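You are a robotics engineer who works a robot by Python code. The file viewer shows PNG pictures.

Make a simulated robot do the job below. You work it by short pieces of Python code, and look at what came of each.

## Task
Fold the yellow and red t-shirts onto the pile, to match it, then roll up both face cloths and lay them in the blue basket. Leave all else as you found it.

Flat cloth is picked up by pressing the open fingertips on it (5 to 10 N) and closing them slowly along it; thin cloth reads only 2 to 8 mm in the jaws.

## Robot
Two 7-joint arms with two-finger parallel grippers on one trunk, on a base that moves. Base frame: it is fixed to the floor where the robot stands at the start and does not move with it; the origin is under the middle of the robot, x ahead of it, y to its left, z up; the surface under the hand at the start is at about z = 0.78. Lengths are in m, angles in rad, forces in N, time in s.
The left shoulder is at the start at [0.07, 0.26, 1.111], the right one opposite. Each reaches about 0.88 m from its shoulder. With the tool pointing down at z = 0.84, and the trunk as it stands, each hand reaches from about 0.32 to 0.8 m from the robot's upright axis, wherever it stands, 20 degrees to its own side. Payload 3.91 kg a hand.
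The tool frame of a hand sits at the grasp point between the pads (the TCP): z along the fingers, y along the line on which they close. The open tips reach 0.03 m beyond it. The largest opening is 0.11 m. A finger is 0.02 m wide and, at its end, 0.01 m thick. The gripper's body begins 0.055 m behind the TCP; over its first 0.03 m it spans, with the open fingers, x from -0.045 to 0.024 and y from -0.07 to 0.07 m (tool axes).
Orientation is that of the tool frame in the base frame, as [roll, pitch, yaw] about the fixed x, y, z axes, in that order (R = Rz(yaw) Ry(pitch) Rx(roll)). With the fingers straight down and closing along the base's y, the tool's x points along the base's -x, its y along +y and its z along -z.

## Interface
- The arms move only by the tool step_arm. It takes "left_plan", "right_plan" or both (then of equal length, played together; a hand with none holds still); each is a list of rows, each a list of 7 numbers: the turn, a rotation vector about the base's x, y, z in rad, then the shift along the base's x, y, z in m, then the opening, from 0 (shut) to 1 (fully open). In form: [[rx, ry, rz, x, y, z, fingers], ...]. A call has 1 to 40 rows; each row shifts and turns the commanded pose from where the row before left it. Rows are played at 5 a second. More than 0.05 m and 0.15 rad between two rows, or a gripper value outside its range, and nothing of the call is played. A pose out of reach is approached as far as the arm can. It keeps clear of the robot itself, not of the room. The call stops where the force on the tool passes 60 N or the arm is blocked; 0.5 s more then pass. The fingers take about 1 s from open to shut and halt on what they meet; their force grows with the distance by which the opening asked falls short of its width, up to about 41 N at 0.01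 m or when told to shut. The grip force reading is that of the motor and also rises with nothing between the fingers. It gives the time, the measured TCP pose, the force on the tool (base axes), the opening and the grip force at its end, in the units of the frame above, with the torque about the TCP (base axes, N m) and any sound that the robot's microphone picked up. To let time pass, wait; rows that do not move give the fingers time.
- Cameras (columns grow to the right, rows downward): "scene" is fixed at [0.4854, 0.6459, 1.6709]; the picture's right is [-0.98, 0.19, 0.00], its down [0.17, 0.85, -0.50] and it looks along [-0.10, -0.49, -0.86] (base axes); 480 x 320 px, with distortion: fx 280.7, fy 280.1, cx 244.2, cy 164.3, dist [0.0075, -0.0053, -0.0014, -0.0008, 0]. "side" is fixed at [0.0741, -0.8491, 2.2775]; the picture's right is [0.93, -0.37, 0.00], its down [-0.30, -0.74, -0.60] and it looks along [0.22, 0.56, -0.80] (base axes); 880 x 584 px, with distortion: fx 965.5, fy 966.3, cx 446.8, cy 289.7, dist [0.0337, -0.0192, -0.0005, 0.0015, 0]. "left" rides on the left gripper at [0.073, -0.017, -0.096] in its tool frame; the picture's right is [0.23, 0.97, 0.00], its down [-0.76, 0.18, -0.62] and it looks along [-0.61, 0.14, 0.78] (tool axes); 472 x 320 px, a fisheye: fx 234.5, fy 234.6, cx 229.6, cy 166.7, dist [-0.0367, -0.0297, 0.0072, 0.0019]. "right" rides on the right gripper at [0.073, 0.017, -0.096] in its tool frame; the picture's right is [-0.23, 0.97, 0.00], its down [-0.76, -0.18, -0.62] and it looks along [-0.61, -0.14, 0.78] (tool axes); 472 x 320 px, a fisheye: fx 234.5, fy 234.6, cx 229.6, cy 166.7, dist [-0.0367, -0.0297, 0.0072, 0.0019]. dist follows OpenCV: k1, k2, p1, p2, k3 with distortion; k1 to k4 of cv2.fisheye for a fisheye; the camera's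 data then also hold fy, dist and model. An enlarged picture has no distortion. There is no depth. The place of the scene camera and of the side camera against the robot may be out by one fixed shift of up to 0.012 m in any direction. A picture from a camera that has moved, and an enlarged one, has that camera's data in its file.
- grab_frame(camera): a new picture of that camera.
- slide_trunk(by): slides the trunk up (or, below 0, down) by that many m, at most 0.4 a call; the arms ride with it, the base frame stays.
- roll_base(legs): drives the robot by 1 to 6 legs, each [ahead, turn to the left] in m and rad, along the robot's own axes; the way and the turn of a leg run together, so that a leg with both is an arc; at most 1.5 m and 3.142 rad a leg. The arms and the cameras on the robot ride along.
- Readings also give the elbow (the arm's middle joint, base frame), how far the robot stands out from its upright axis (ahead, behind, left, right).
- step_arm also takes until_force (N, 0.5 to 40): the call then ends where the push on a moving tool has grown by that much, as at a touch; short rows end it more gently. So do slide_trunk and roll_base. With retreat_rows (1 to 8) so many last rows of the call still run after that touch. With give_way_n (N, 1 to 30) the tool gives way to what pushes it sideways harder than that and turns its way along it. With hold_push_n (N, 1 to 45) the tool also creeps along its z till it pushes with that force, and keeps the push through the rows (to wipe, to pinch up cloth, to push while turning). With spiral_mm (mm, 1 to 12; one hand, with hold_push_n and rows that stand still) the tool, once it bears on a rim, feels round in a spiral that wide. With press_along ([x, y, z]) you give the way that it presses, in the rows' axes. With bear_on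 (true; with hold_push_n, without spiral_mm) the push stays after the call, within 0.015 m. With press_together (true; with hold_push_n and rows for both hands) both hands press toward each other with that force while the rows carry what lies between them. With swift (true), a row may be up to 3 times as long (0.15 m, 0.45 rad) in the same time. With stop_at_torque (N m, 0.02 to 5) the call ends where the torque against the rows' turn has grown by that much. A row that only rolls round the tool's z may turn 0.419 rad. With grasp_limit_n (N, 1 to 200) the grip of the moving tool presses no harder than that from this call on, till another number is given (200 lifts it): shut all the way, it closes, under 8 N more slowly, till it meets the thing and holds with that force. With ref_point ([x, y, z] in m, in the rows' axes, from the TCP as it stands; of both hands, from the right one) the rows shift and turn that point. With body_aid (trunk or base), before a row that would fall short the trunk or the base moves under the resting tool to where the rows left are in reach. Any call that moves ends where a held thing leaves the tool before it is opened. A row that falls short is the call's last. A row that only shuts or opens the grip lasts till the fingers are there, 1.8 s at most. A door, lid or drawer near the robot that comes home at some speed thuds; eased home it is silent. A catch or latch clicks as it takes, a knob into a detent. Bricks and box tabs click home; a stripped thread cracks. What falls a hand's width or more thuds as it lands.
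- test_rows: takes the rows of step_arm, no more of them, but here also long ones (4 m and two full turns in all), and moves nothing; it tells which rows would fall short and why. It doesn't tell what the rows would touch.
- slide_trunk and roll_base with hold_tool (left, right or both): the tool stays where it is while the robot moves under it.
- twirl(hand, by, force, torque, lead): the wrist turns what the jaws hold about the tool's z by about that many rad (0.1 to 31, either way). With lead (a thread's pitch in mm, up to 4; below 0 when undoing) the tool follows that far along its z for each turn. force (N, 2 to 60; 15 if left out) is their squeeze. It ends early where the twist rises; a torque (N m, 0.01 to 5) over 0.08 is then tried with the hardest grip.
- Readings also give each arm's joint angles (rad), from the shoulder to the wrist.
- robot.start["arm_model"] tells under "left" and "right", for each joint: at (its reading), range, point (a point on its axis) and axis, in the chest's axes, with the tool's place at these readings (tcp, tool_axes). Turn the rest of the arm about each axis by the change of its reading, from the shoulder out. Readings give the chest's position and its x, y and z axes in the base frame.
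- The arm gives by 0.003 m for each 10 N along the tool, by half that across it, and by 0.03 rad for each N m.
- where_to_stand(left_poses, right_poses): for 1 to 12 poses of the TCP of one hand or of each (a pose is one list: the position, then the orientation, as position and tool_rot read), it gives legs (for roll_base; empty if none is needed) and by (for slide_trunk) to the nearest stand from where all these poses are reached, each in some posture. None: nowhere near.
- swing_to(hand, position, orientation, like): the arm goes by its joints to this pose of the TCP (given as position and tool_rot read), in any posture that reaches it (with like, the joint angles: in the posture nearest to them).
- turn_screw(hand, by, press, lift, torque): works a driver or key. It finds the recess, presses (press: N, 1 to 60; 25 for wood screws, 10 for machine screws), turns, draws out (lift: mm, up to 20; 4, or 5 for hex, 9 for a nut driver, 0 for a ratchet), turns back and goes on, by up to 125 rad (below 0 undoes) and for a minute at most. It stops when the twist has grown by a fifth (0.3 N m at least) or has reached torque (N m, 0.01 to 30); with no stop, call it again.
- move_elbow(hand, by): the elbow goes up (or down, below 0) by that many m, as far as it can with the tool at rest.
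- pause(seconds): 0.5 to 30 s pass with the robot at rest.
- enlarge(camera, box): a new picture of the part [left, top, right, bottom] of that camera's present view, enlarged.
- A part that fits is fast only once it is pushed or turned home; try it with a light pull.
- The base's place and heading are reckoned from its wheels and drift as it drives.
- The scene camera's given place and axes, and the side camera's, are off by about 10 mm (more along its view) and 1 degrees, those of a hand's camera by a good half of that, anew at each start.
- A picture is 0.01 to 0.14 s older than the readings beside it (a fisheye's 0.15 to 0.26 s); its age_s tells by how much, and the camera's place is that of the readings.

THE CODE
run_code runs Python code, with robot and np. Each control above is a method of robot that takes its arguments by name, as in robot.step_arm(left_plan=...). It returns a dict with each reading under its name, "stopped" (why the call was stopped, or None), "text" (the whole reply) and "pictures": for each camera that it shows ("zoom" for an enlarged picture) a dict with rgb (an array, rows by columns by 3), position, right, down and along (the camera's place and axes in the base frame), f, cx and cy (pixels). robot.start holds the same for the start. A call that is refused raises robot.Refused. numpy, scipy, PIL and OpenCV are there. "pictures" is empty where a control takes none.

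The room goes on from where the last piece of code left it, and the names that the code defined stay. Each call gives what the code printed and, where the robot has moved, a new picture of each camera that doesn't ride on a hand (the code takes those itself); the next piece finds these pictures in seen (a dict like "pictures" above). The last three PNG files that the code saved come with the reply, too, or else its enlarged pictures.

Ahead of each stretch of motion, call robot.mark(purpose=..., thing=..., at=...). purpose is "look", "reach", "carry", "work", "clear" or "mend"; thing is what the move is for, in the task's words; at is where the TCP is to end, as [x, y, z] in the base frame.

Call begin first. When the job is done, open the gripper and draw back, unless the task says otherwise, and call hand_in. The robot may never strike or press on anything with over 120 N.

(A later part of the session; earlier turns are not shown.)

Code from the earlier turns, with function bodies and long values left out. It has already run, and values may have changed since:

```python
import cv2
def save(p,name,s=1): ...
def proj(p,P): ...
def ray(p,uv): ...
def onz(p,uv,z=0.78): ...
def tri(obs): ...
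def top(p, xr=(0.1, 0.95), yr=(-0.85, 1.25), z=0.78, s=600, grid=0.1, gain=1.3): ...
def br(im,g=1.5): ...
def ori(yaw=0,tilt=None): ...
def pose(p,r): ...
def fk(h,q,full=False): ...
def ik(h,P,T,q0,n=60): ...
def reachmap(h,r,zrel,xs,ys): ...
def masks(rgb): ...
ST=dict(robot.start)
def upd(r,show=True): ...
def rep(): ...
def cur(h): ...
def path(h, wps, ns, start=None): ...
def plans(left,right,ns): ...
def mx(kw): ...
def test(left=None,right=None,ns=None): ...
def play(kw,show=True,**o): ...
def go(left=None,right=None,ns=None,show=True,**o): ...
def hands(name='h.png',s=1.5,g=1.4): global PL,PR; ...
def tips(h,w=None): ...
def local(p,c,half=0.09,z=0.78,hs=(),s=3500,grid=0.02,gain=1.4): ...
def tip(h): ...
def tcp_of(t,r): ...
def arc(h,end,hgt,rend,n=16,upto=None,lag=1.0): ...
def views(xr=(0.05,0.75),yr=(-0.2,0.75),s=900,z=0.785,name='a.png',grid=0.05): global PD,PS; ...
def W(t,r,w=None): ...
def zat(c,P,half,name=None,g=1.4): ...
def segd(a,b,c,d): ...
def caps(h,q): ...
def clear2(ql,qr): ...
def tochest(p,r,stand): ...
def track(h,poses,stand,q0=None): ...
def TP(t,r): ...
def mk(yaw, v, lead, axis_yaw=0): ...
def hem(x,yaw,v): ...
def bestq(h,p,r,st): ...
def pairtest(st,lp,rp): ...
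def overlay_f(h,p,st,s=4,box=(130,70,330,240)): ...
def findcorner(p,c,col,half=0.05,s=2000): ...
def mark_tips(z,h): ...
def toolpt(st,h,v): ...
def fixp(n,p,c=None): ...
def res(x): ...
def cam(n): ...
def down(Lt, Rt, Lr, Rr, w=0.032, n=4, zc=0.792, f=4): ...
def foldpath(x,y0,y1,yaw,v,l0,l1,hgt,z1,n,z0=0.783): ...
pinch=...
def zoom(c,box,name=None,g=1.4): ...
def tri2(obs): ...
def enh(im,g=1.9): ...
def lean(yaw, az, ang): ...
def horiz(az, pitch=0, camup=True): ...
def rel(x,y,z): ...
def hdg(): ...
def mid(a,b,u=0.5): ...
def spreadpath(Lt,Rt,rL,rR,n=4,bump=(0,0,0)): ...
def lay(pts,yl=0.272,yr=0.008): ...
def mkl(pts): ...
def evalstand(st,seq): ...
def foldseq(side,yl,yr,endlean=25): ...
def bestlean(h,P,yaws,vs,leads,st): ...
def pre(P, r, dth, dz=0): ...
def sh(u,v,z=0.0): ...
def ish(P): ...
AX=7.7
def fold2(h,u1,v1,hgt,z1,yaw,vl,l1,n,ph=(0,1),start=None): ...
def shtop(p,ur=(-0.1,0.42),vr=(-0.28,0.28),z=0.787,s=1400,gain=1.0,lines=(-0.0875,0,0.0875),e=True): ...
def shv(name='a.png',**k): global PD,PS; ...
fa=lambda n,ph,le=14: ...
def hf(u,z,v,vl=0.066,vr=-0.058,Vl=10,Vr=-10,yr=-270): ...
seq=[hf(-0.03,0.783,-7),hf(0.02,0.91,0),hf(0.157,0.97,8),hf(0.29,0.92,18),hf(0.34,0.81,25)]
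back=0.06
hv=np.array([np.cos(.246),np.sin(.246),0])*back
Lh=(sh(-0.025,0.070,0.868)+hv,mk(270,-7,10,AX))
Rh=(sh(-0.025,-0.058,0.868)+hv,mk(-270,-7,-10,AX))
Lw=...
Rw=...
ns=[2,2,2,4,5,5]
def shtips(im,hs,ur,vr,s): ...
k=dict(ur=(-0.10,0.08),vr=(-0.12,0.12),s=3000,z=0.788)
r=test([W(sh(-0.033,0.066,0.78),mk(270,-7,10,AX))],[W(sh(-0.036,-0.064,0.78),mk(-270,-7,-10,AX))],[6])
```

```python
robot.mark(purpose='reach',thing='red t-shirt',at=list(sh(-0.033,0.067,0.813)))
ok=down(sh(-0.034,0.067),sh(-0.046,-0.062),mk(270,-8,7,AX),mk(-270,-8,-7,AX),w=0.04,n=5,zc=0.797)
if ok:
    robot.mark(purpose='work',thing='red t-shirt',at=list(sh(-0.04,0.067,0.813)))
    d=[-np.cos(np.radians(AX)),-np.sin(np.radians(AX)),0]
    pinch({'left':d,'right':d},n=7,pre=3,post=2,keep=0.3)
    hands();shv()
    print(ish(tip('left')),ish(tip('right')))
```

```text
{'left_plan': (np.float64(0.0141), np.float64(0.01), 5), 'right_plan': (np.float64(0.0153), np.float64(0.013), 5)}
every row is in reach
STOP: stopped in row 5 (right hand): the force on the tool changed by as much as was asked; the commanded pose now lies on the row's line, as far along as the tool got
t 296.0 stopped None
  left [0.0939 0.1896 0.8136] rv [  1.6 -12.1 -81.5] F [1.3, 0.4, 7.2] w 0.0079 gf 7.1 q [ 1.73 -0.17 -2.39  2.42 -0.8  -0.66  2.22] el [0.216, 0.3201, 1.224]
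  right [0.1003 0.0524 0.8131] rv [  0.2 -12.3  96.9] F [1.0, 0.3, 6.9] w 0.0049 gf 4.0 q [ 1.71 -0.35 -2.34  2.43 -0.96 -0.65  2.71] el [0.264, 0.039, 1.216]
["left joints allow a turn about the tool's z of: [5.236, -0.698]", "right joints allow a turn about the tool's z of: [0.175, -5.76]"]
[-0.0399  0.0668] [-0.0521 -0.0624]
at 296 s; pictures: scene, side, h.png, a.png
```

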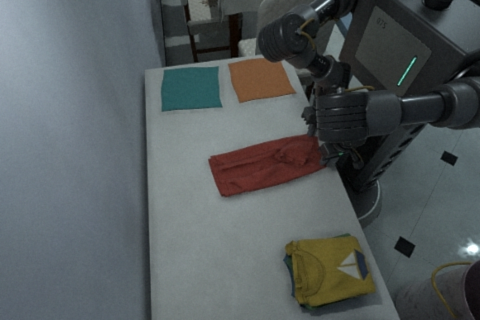

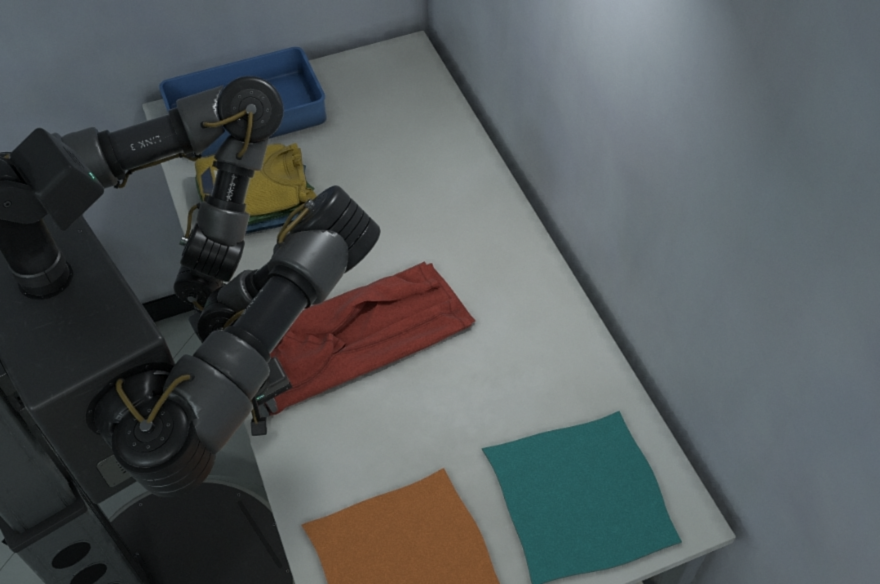

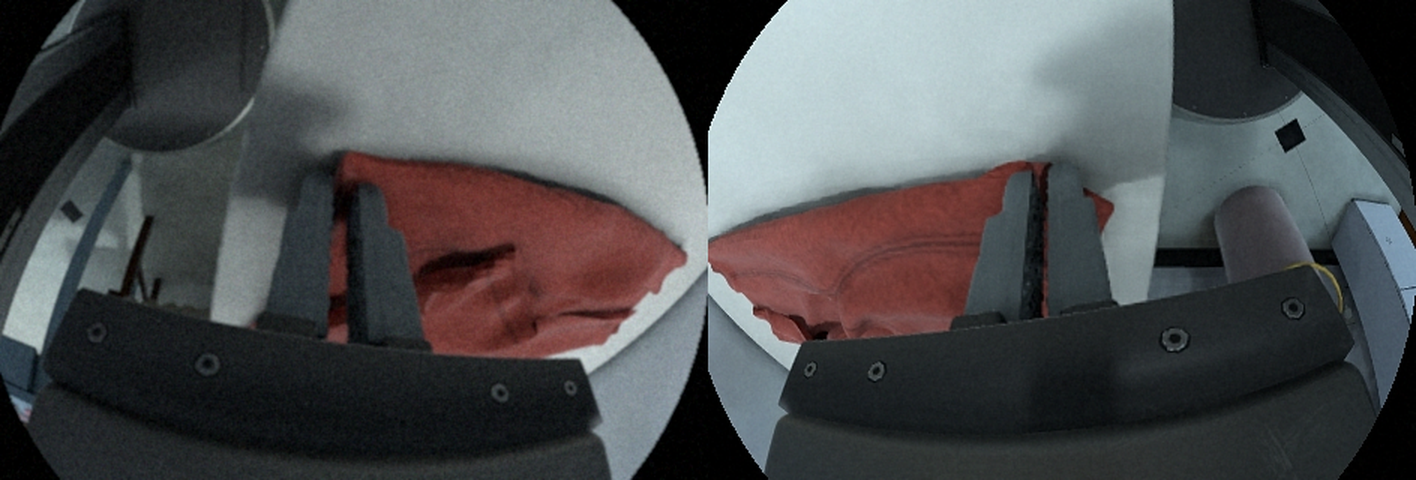

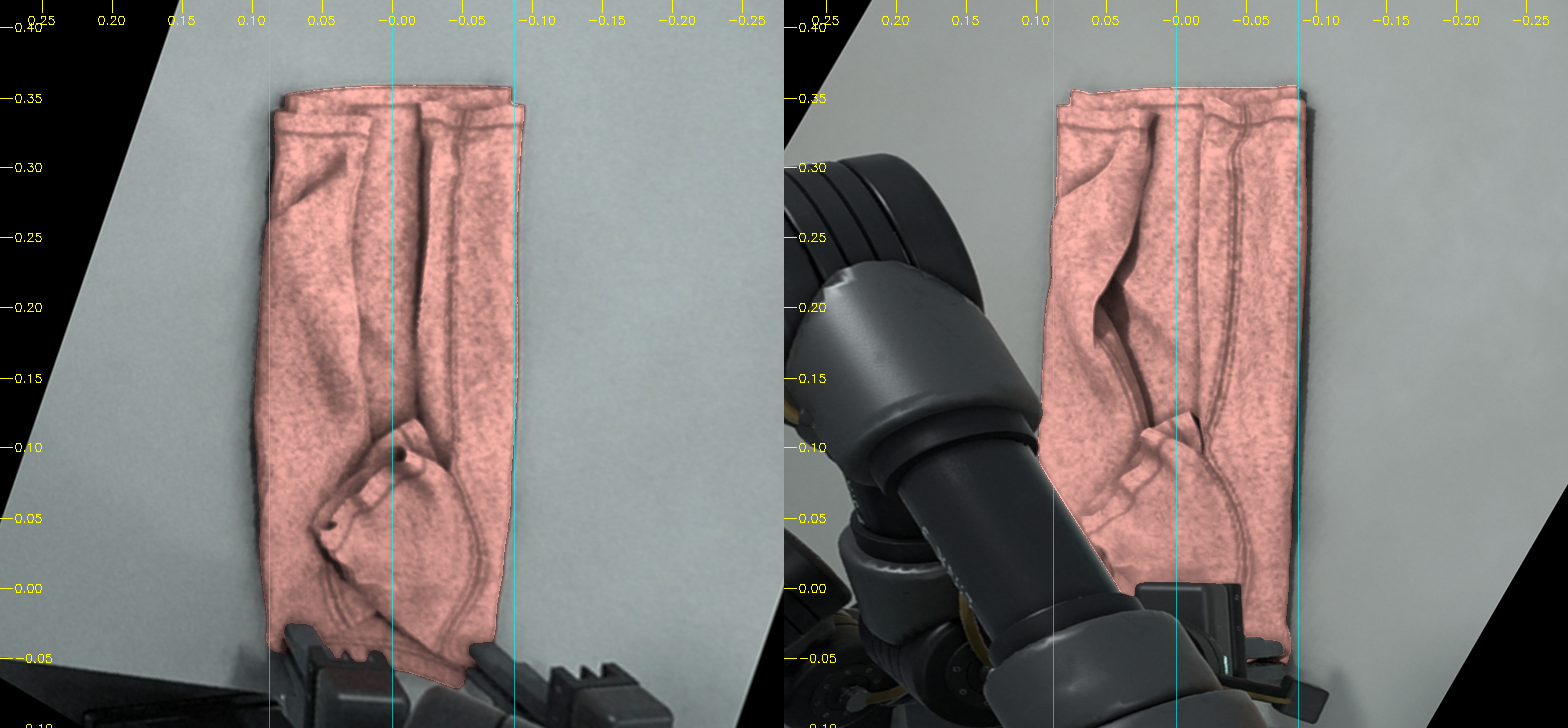

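```python
def hfw(pts,du=0.006):
    return [W(sh(u+du*k,0.067,z),mk(270,v,V,AX)) for u,z,v,V,k in pts],[W(sh(u-du*k,-0.063,z),mk(-270,v,-V,AX)) for u,z,v,V,k in pts]
pts=[(-0.044,0.795,-7,7,1),(-0.03,0.83,-5,7,1),(0.012,0.885,-2,7,0.8),(0.062,0.935,1,7,0.5),(0.112,0.968,4,7,0.25),(0.152,0.980,7,7,0)]
Lw,Rw=hfw(pts);ns=[2,2,2,2,2,2]
r=test(Lw,Rw,ns)
if 'every row' in r['text']:
    robot.mark(purpose='work',thing='red t-shirt',at=list(sh(0.33,0.067,0.84)))
    go(Lw,Rw,ns);hands();shv(ur=(0,0.42),vr=(-0.2,0.2))
```

```text
{'left_plan': (np.float64(0.0375), np.float64(0.026), 12), 'right_plan': (np.float64(0.0385), np.float64(0.026), 12)}
every row is in reach
t 299.1 stopped None
  left [0.2912 0.2159 1.0084] rv [-10.7  -0.6 -82.3] F [-0.4, 0.2, -0.1] w 0.0032 gf 38.7 q [ 2.09  0.14 -2.1   1.75 -0.92  0.56  1.53] el [0.159, 0.422, 1.359]
  right [0.3096 0.0804 1.0083] rv [10.9  0.7 97.9] F [-0.5, 0.3, 0.1] w 0.0022 gf 41.0 q [ 2.05  0.26 -2.    1.87 -1.    0.45  1.75] el [0.308, -0.177, 1.347]
["left joints allow a turn about the tool's z of: [4.712, -1.571]", "right joints allow a turn about the tool's z of: [1.222, -4.887]"]
at 301 s; pictures: scene, side, h.png, a.png
```

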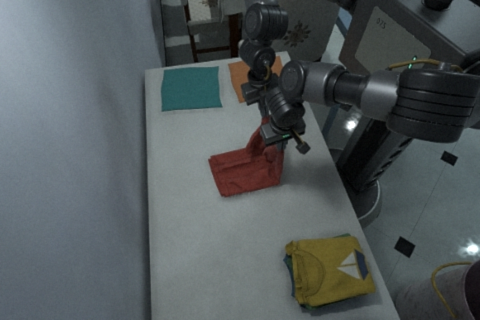

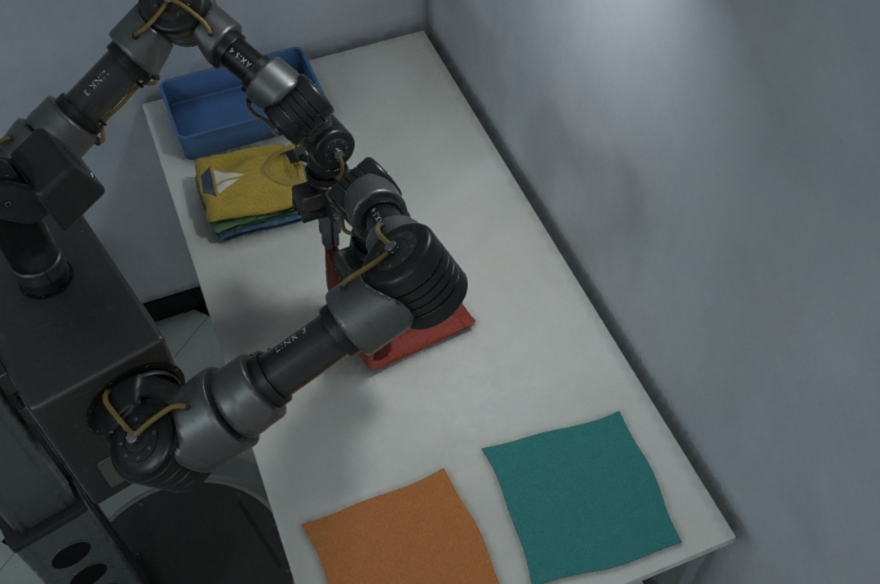

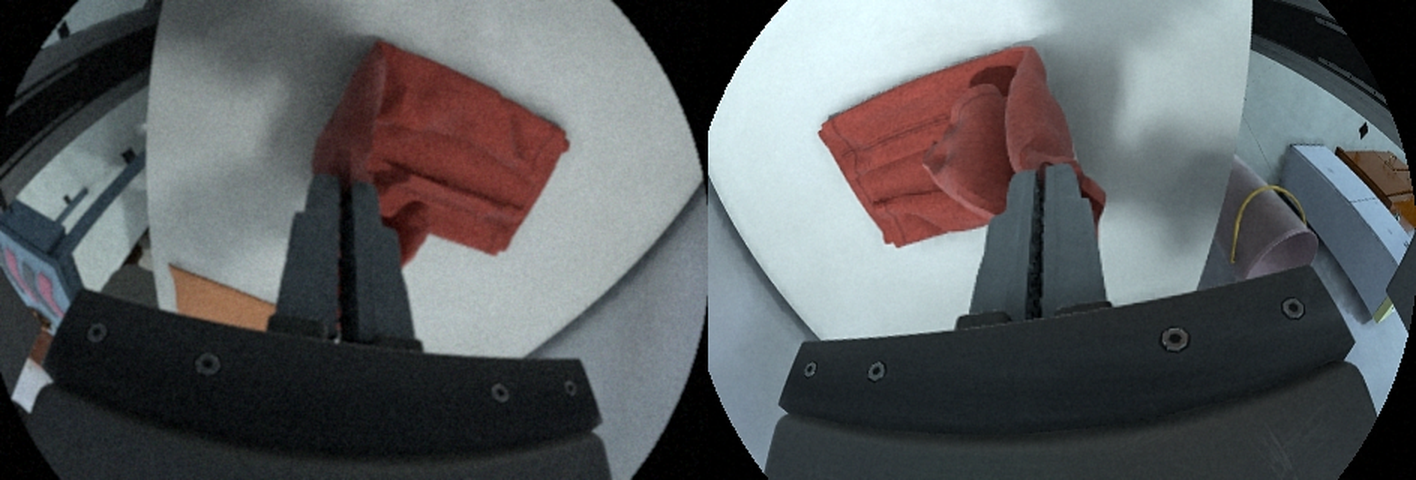

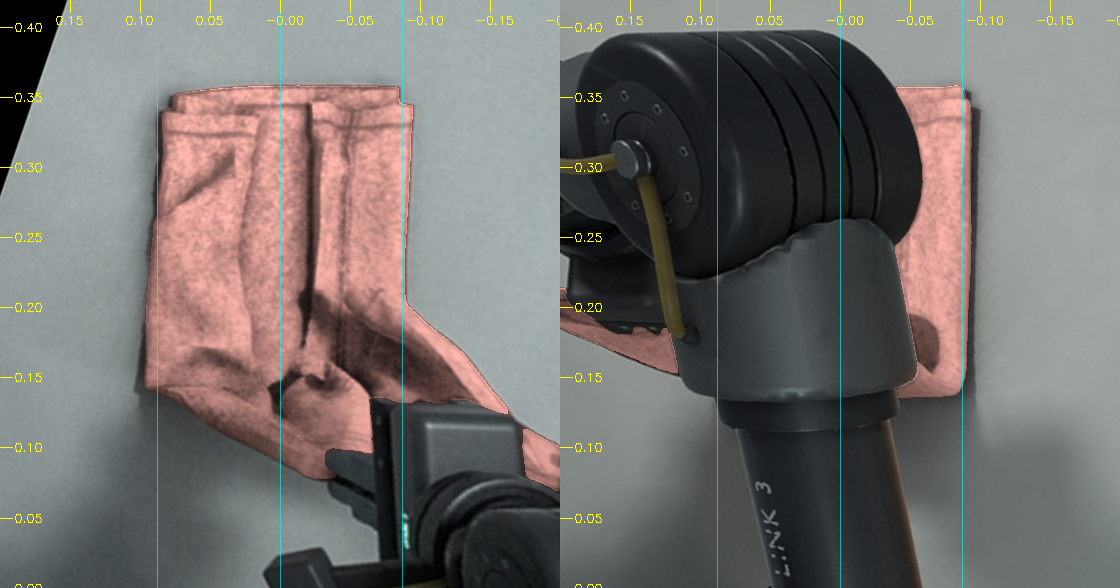

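```python
upd(robot.roll_base(legs=[[0.105,0]],hold_tool='both'),False)
print(ST['robot x, y, heading'],ish(tip('left')),ish(tip('right')))
def swing(ve):
    pts=[]
    for i,a in enumerate((80,65,50,35,20,9)):
        R_=0.186-0.004*i/5;pts.append((0.146+R_*np.cos(np.radians(a)),0.80+R_*np.sin(np.radians(a)),7+(ve-7)*(i+1)/6,7,-0.6*(i+1)/6))
    return hfw(pts)
for ve in(28,22,16):
    Lw,Rw=swing(ve);r=test(Lw,Rw,[1,2,2,2,2,2])
    if 'every row' in r['text']:
        go(Lw,Rw,[1,2,2,2,2,2]);break
print(ve,ish(tip('left')),ish(tip('right')))
hands();shv(ur=(0.05,0.45),vr=(-0.2,0.2),z=0.795,s=1800)
```

```text
[-0.064, 0.0663, 0.237] [0.1541 0.0655] [ 0.1538 -0.064 ]
{'left_plan': (np.float64(0.0257), np.float64(0.052), 11), 'right_plan': (np.float64(0.0272), np.float64(0.059), 11)}
every row is in reach
t 308.1 stopped None
  left [0.4689 0.2397 0.8561] rv [-27.9  13.9 -81.8] F [-0.4, 0.1, 0.1] w 0.0032 gf 38.5 q [ 1.64 -0.26 -2.56  0.77 -0.96  1.2   1.01] el [0.322, 0.315, 1.185]
  right [0.496  0.1059 0.8548] rv [26.4 18.7 97.3] F [-0.6, 0.0, 0.8] w 0.0022 gf 40.9 q [ 1.67 -0.   -2.35  1.02 -0.99  0.96  1.17] el [0.428, -0.053, 1.203]
["left joints allow a turn about the tool's z of: [0.0, 0.0]", "right joints allow a turn about the tool's z of: [2.094, -4.363]"]
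28 [0.3201 0.0666] [ 0.329  -0.0631]
at 310 s; pictures: scene, side, h.png, a.png
```

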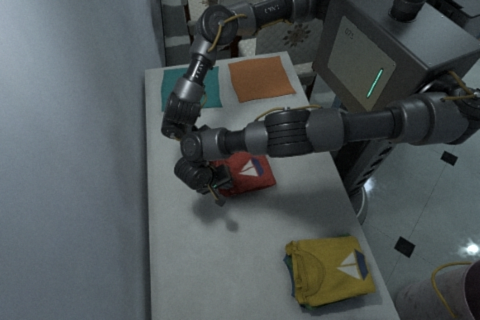

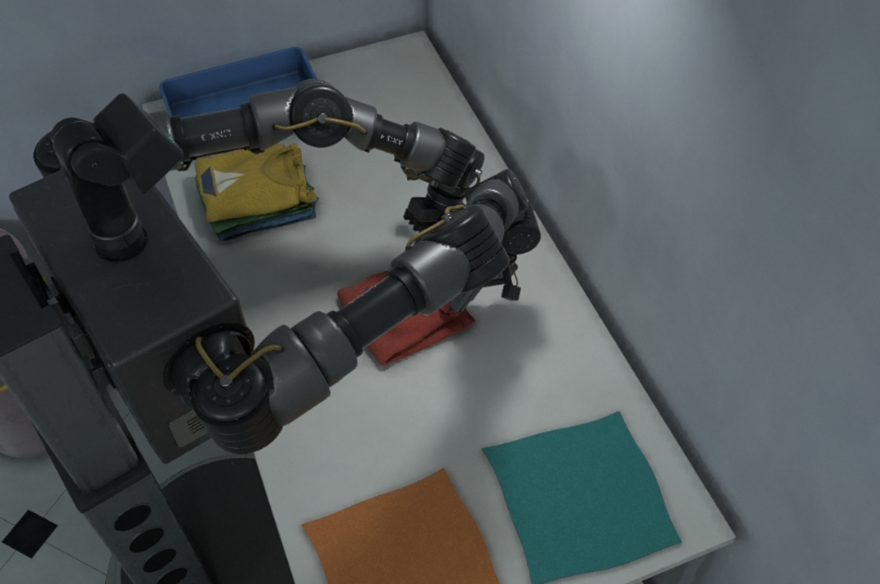

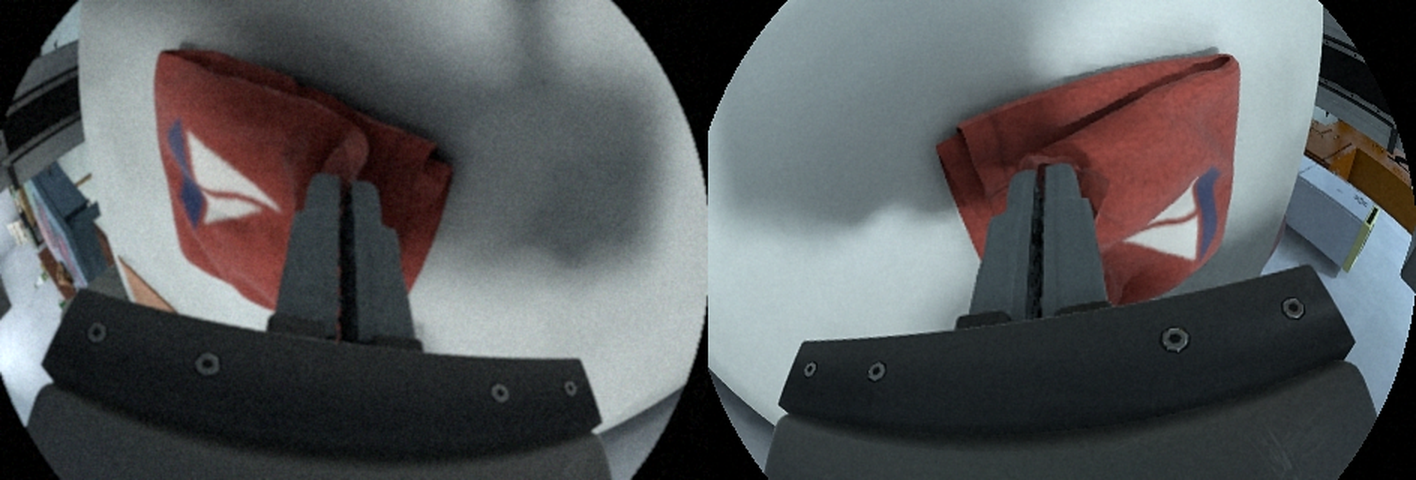

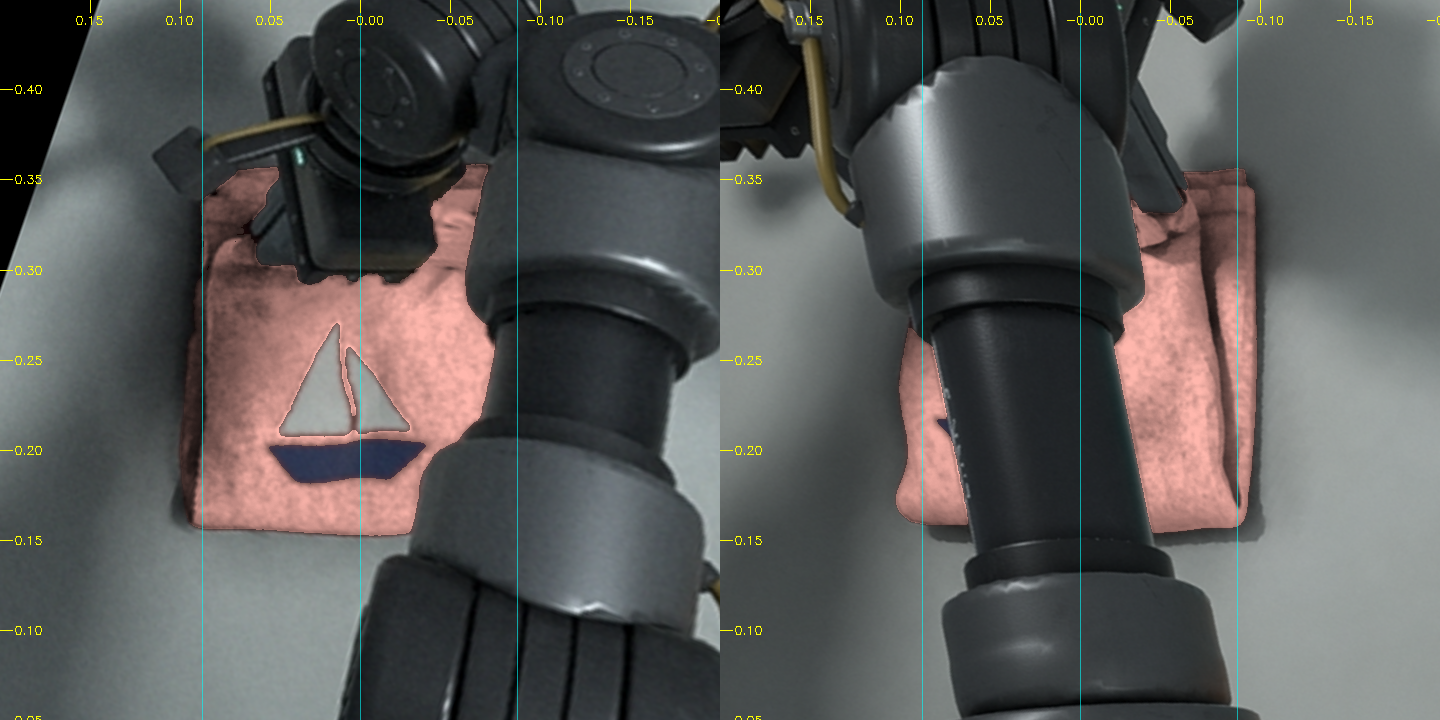

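```python
def pk(x,z,pitch,V=20,yc=0.548,hw=0.063):
    return TP([x,yc+hw,z],mk(180,pitch,V,0)),TP([x,yc-hw,z],mk(-180,pitch,-V,0))
seq=[pk(0.12,1.03,-25),pk(0.2,0.97,-22),pk(0.285,0.86,-8),pk(0.285,0.88,-5,hw=0.11)]
for st in[(-0.064,0.066,hd,cz) for hd in(48,55,62) for cz in(1.184,1.27)]+[(-0.06,0.16,hd,1.22) for hd in(42,50,57)]:
    print(st,evalstand(st,seq).tolist())
st=(-0.064,0.066,13.6,1.184)
print(evalstand(st,[(TP(sh(0.31,0.075,0.79),mk(180,0,20,AX)),TP(sh(0.31,-0.08,0.79),mk(-180,0,-20,AX))),(TP(sh(0.2,0.063,1.04),mk(180,-25,20,AX)),TP(sh(0.2,-0.063,1.04),mk(-180,-25,-20,AX)))]))
```

```text
(-0.064, 0.066, 48, 1.184) [[0.0, 0.043, 0.058], [0.0, 0.0, 0.039], [0.0, 0.0, 0.045], [0.0, 0.0, 0.14]]
(-0.064, 0.066, 48, 1.27) [[0.0, 0.056, 0.06], [0.0, 0.0, 0.039], [0.0, 0.0, 0.045], [0.01, 0.0, 0.132]]
(-0.064, 0.066, 55, 1.184) [[0.0, 0.016, 0.042], [0.0, 0.0, 0.039], [0.0, 0.0, 0.045], [0.034, 0.0, 0.117]]
(-0.064, 0.066, 55, 1.27) [[0.0, 0.031, 0.044], [0.0, 0.0, 0.039], [0.001, 0.0, 0.044], [0.05, 0.0, 0.11]]
(-0.064, 0.066, 62, 1.184) [[0.0, 0.0, 0.037], [0.0, 0.0, 0.039], [0.015, 0.0, 0.034], [0.058, 0.0, 0.103]]
(-0.064, 0.066, 62, 1.27) [[0.0, 0.006, 0.037], [0.0, 0.0, 0.039], [0.038, 0.0, 0.022], [0.086, 0.0, 0.094]]
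(-0.06, 0.16, 42, 1.22) [[0.0, 0.054, 0.056], [0.0, 0.003, 0.039], [0.0, 0.0, 0.045], [0.0, 0.0, 0.14]]
(-0.06, 0.16, 50, 1.22) [[0.0, 0.031, 0.042], [0.0, 0.0, 0.039], [0.0, 0.0, 0.045], [0.0, 0.0, 0.14]]
(-0.06, 0.16, 57, 1.22) [[0.0, 0.013, 0.036], [0.0, 0.0, 0.039], [0.0, 0.0, 0.045], [0.0, 0.0, 0.14]]
[[0.    0.    0.076]
 [0.    0.01  0.032]]
at 310 s; pictures: none, as the robot has not moved
```

```python
Lw=[W(sh(0.322,0.064,0.807),mk(270,25,7,AX)),W(sh(0.332,0.064,0.806),mk(270,21,7,AX),0.02),W(sh(0.360,0.065,0.815),mk(270,13,8,AX),0.028),W(sh(0.362,0.075,0.852),mk(258,7,11,AX),0.034),W(sh(0.31,0.088,0.862),mk(180,0,20,AX),0.05)]
Rw=[W(sh(0.330,-0.068,0.807),mk(-270,27,-7,AX)),W(sh(0.340,-0.068,0.806),mk(-270,24,-7,AX),0.02),W(sh(0.368,-0.069,0.815),mk(-270,16,-8,AX),0.028),W(sh(0.368,-0.08,0.852),mk(-258,9,-11,AX),0.034),W(sh(0.31,-0.093,0.862),mk(-180,0,-20,AX),0.05)]
ns=[2,2,2,2,11]
r=test(Lw,Rw,ns)
if 'every row' in r['text']:
    robot.mark(purpose='clear',thing='red t-shirt',at=list(Lw[2][0]))
    go(Lw,Rw,ns)
    hands();shv(ur=(0.08,0.44),vr=(-0.18,0.18),z=0.795,s=1900)
```

```text
{'left_plan': (np.float64(0.0211), np.float64(0.126), 19), 'right_plan': (np.float64(0.021), np.float64(0.129), 19)}
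left hand would fall short: row 1 (row 1: joint 3 at its end (1 is at the shoulder); short by 0.016 m and 0.017 rad; another posture of the arm reaches the last pose; with body_aid the robot looks for a place from which the rows are in reach)
at 310 s; pictures: scene, side
```

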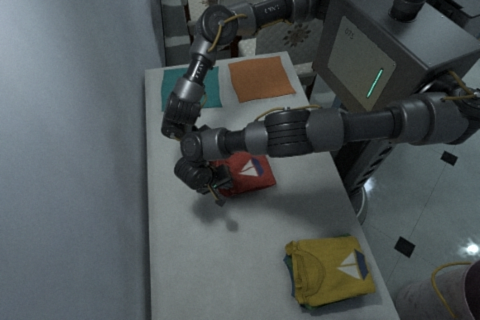

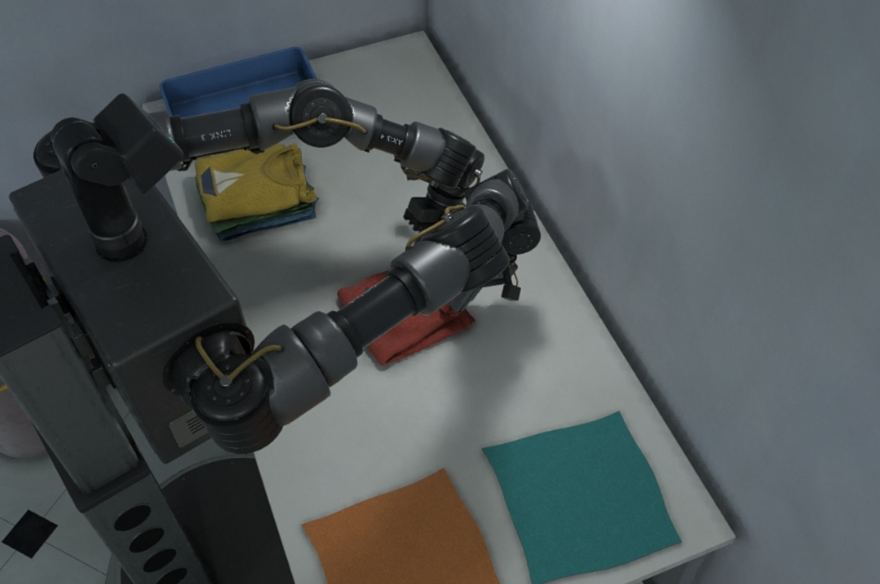

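```python
for v0,V0 in((20,8),(16,9),(12,10)):
    Lw[0]=W(sh(0.322,0.064,0.807),mk(270,v0,V0,AX));Lw[1]=W(sh(0.332,0.064,0.806),mk(270,v0-2,V0,AX),0.02);Lw[2]=W(sh(0.360,0.065,0.815),mk(270,min(v0-5,12),V0,AX),0.028)
    r=test(Lw,Rw,ns)
    if 'every row' in r['text']:
        robot.mark(purpose='clear',thing='red t-shirt',at=list(Lw[2][0]))
        go(Lw,Rw,ns)
        hands();shv(ur=(0.08,0.44),vr=(-0.18,0.18),z=0.795,s=1900)
        break
```

```text
{'left_plan': (np.float64(0.0209), np.float64(0.126), 19), 'right_plan': (np.float64(0.021), np.float64(0.129), 19)}
every row is in reach
t 314.0 stopped None
  left [0.4428 0.2647 0.8892] rv [   2.9  -29.1 -169.8] F [-0.3, 0.5, -0.2] w 0.0499 gf 0.0 q [ 1.82  0.26 -2.2   1.67 -0.65  0.26 -0.22] el [0.279, 0.498, 1.26]
  right [0.4688 0.0648 0.89  ] rv [  -2.2   29.4 -170. ] F [0.0, -0.1, 0.2] w 0.0502 gf 0.1 q [ 1.83  0.45 -2.19  1.86 -0.68  0.13 -0.07] el [0.434, -0.224, 1.259]
["left joints allow a turn about the tool's z of: [2.967, -3.491]", "right joints allow a turn about the tool's z of: [3.142, -2.967]"]
at 314 s; pictures: scene, side, h.png, a.png
```

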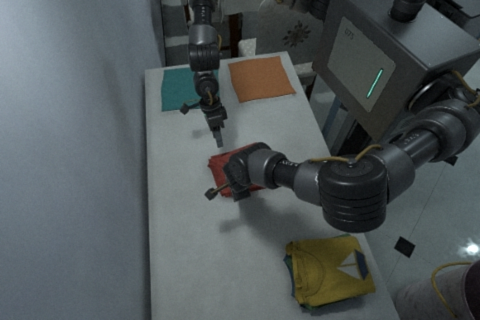

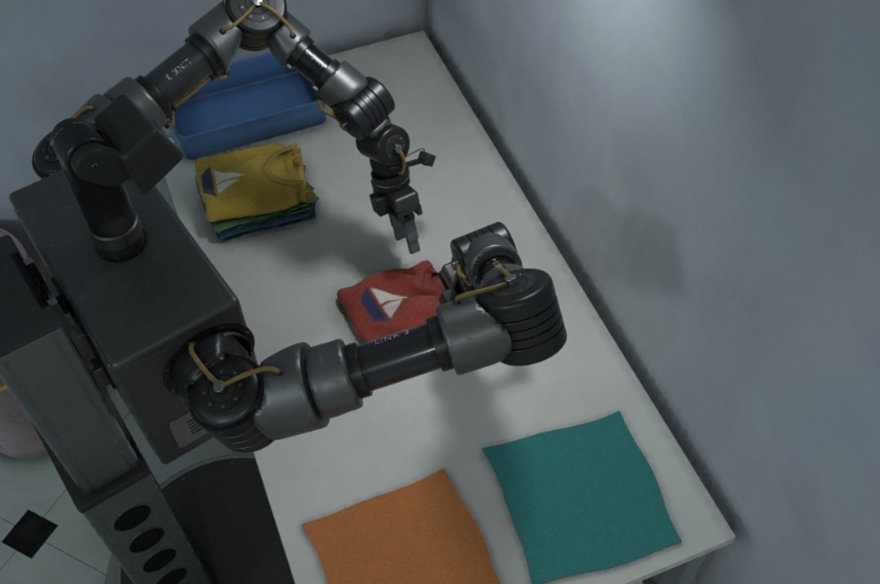

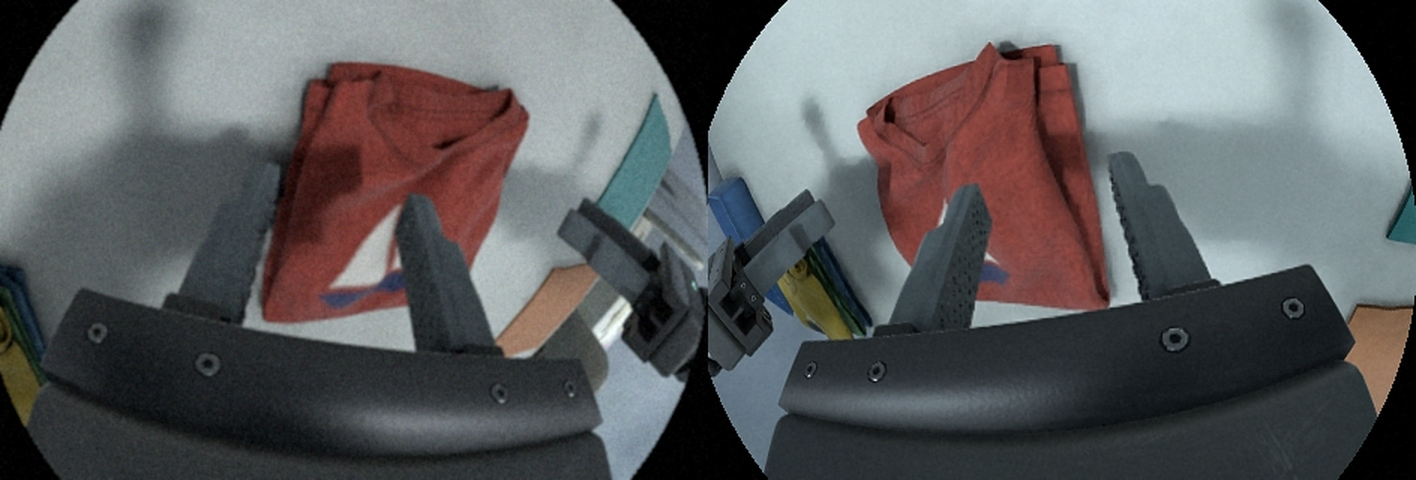

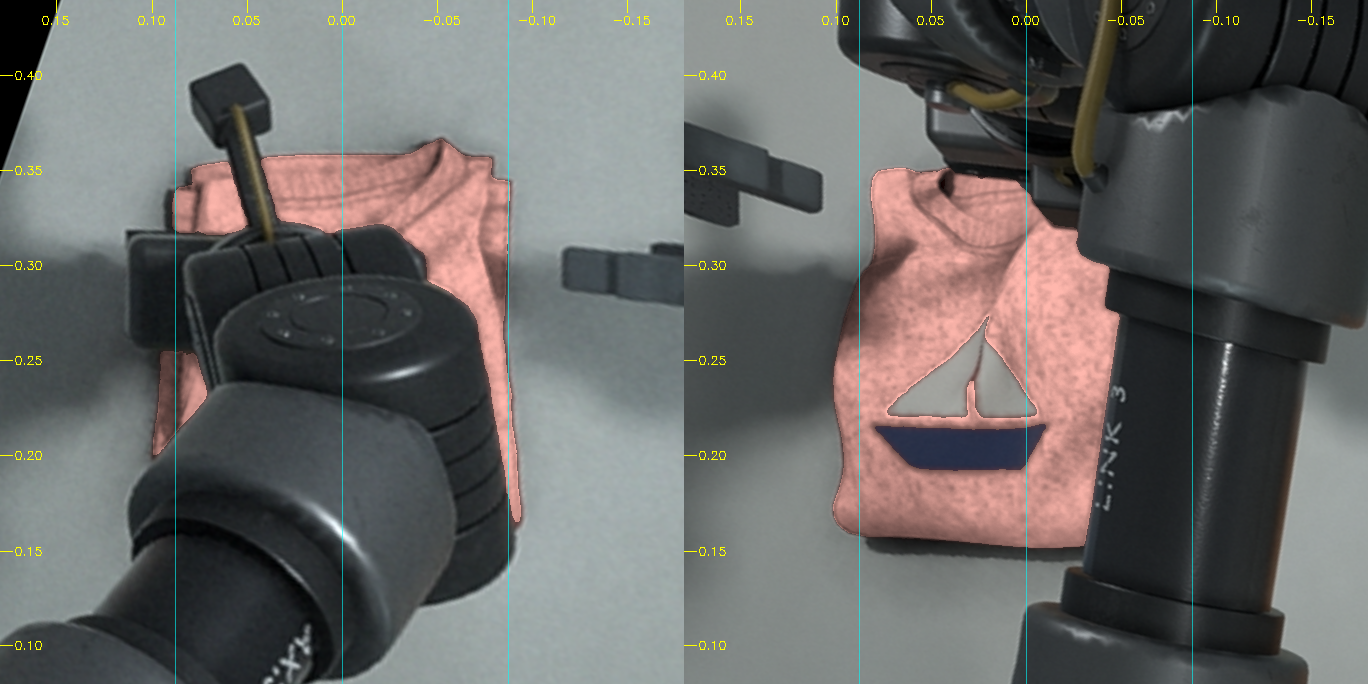

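```python
k=dict(ur=(0.2,0.39),vr=(-0.12,0.12),s=2900,z=0.79)
zl=zoom('left',[150,0,400,230]);zr=zoom('right',[80,0,330,230])
save(np.hstack([shtips(shtop(p,**k),['left','right'],k['ur'],k['vr'],2900) for p in(zl,zr)]),'l.png')
save(np.hstack([enh(zl),enh(zr)]),'z.png',1.5)
```

```text
at 314 s; pictures: l.png, z.png
```

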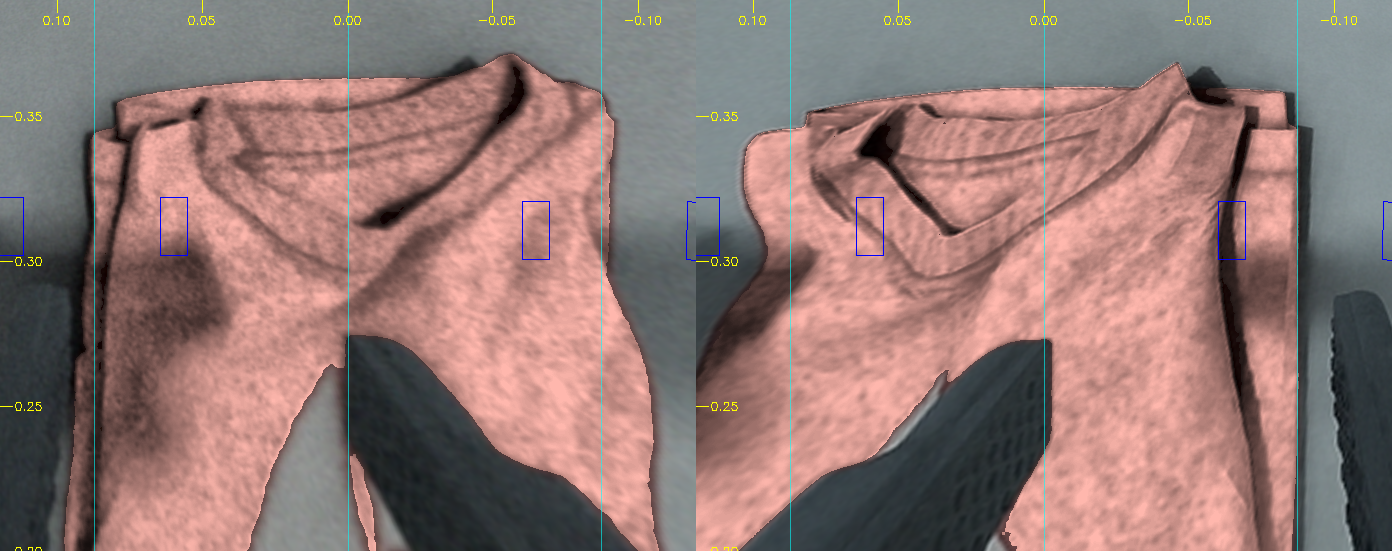

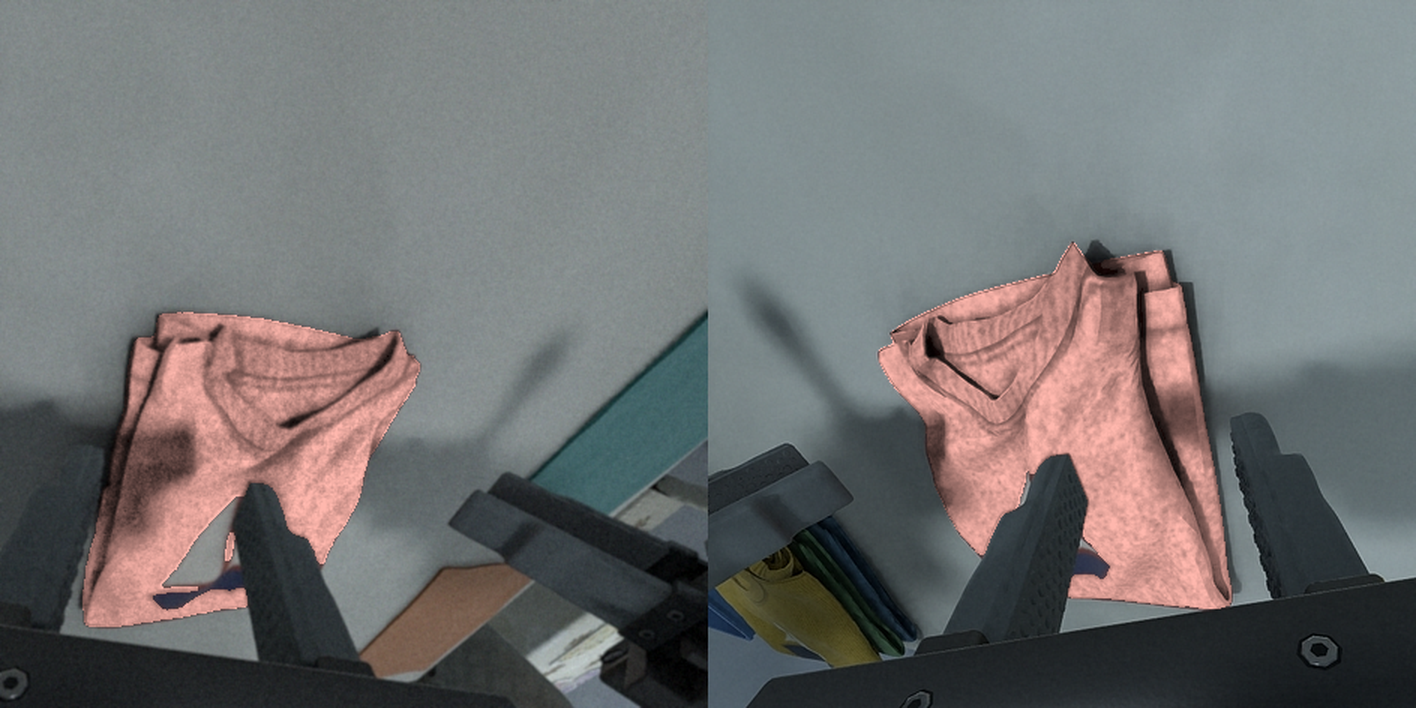

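```python
def sidep(s,u,vin,w,th,zo=0.7805,wc=None,pitch=0):
    # s=+1 left hand / -1 right; vin: inner finger face; lowest corner of outer finger at zo
    a=np.radians(th);vm=vin+s*w/2*np.cos(a);z=zo+(w/2+0.01)*np.sin(a)
    return W(sh(u,vm,z),mk(180*s,pitch,s*th,AX),w if wc is None else wc)
L0=[sidep(1,0.305,0.056,0.046,15,0.80),sidep(1,0.305,0.051,0.044,12,0.786),sidep(1,0.305,0.051,0.044,12)]
R0_=[sidep(-1,0.305,-0.048,0.054,14,0.80),sidep(-1,0.305,-0.042,0.053,10.5,0.786),sidep(-1,0.305,-0.042,0.053,10.5)]
L1=[];R1=[];n=8
for i in range(1,n+1):
    f=i/n
    for s,lst,w0,v0,v1,t0 in((1,L1,0.044,0.051,0.059,12),(-1,R1,0.053,-0.042,-0.051,10.5)):
        wc=w0*(1-f);w=max(wc,0.011);th=np.degrees(np.arcsin((0.011-0.0035*f)/(w+0.01)))
        lst.append(sidep(s,0.305,v0+(v1-v0)*f,w,th,wc=wc))
print([round(np.degrees((w[1]*mk(180,0,0,AX).inv()).magnitude()),1) for w in L1])
r=test(L0+L1,R0_+R1,[3,2,2]+[1]*n)
```

```text
[np.float64(12.6), np.float64(13.6), np.float64(15.0), np.float64(16.8), np.float64(19.4), np.float64(23.5), np.float64(22.2), np.float64(20.9)]
{'left_plan': (np.float64(0.0219), np.float64(0.071), 15), 'right_plan': (np.float64(0.0231), np.float64(0.069), 15)}
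every row is in reach
at 314 s; pictures: scene, side
```

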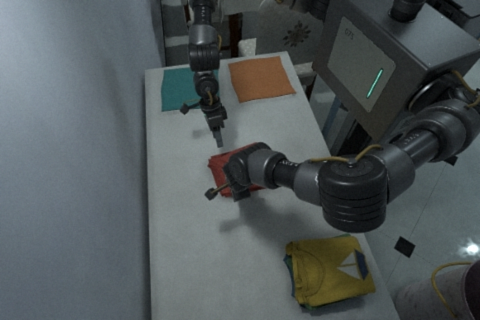

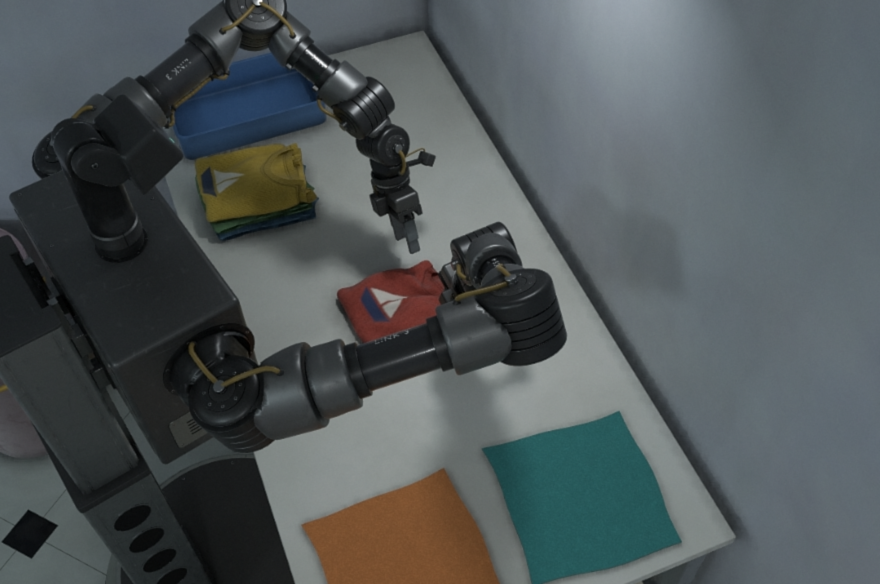

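```python
robot.mark(purpose='reach',thing='red t-shirt',at=list(L0[-1][0]))
go(L0,R0_,[3,2,2]);hands()
print([np.round(t[:,2].min(),4) for h in('left','right') for t in tips(h)])
```

```text
t 315.9 stopped None
  left [0.4388 0.2448 0.8164] rv [   1.2  -18.3 -171.4] F [-0.4, 0.8, 2.5] w 0.0439 gf 0.3 q [ 1.68  0.13 -2.21  1.55 -0.74  0.17 -0.22] el [0.304, 0.452, 1.208]
  right [0.4584 0.0938 0.8182] rv [  -1.3   16.2 -171.5] F [-0.2, -0.2, 3.0] w 0.0544 gf 0.1 q [ 1.68  0.27 -2.18  1.71 -0.8   0.04 -0.04] el [0.445, -0.152, 1.208]
["left joints allow a turn about the tool's z of: [2.967, -3.491]", "right joints allow a turn about the tool's z of: [3.316, -3.142]"]
[np.float64(0.7917), np.float64(0.7803), np.float64(0.7817), np.float64(0.7938)]
at 316 s; pictures: scene, side, h.png
```

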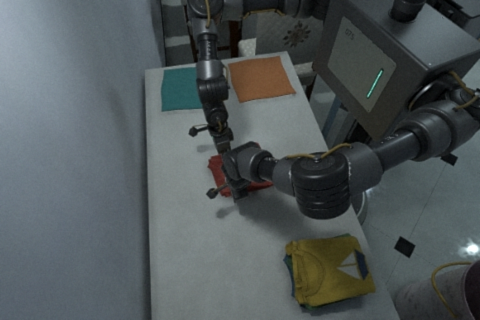

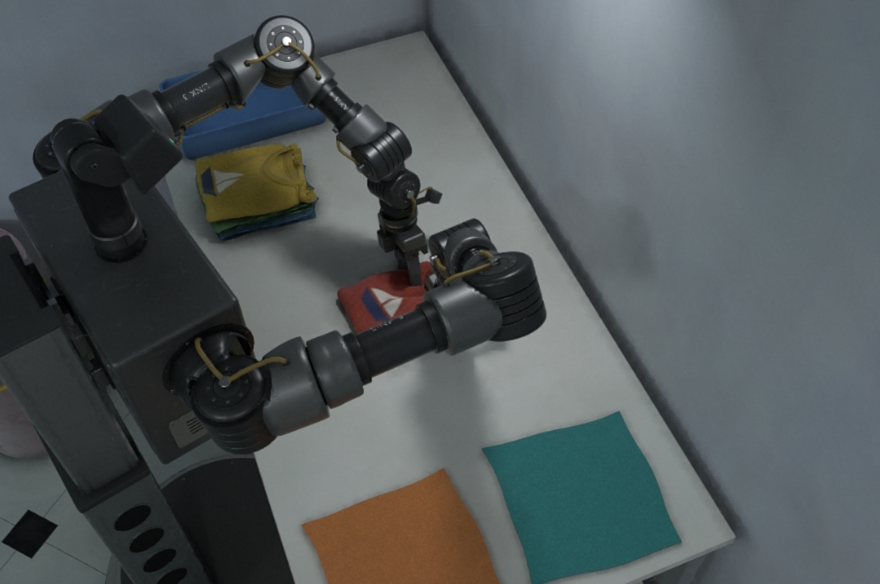

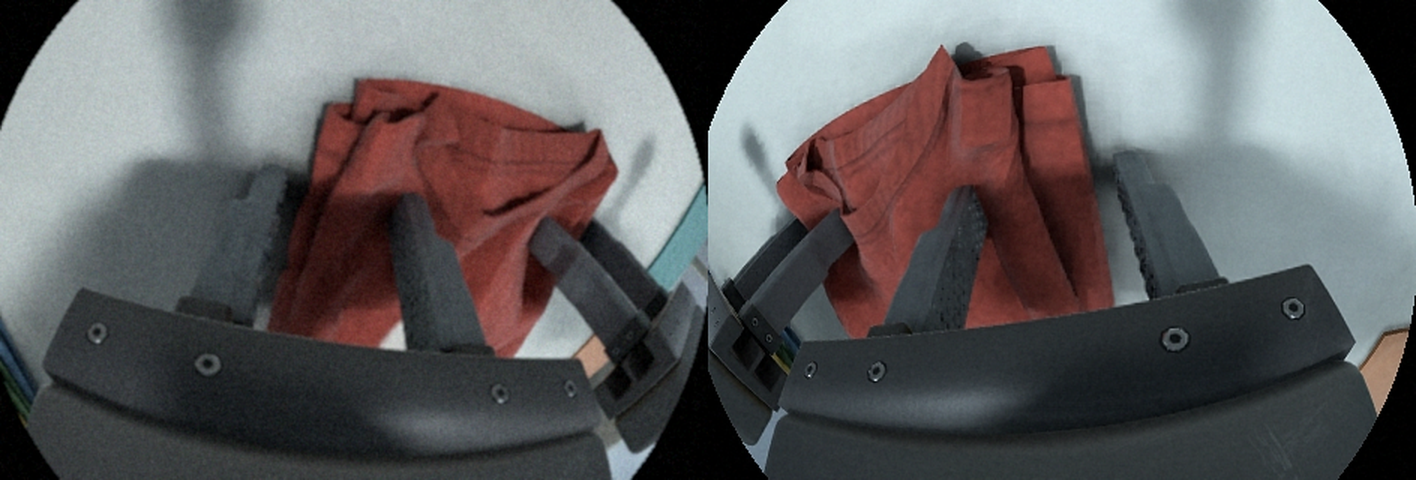

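```python
L1=[sidep(1,0.305,0.051,0.044,12,0.779)];R1=[sidep(-1,0.305,-0.042,0.053,10.5,0.7785)];n=9
for i in range(1,n+1):
    f=i/n
    for s,lst,w0,v0,v1,zo in((1,L1,0.044,0.051,0.059,0.779),(-1,R1,0.053,-0.042,-0.051,0.7785)):
        wc=w0*(1-f);w=max(wc,0.011);th=min(22,np.degrees(np.arcsin((0.011-0.003*f)/(w+0.01))))
        lst.append(sidep(s,0.305,v0+(v1-v0)*f,w,th,zo-0.0005*f,wc=wc))
robot.mark(purpose='work',thing='red t-shirt',at=list(L1[-1][0]))
go(L1+[L1[-1]],R1+[R1[-1]],[1]*(n+1)+[2],grasp_limit_n=20);hands()
```

```text
t 319.3 stopped None
  left [0.4389 0.2394 0.8153] rv [   2.   -33.2 -169.3] F [-0.2, -0.3, 6.9] w 0.007 gf 19.9 q [ 1.62  0.23 -2.16  1.57 -0.62  0.18 -0.3 ] el [0.292, 0.489, 1.188]
  right [0.4586 0.1005 0.8159] rv [  -2.5   33.9 -169. ] F [-0.5, 0.7, 12.1] w 0.0135 gf 16.9 q [ 1.61  0.4  -2.13  1.74 -0.64  0.02 -0.16] el [0.445, -0.199, 1.183]
["left joints allow a turn about the tool's z of: [2.793, -3.665]", "right joints allow a turn about the tool's z of: [3.316, -2.967]"]
at 320 s; pictures: scene, side, h.png
```

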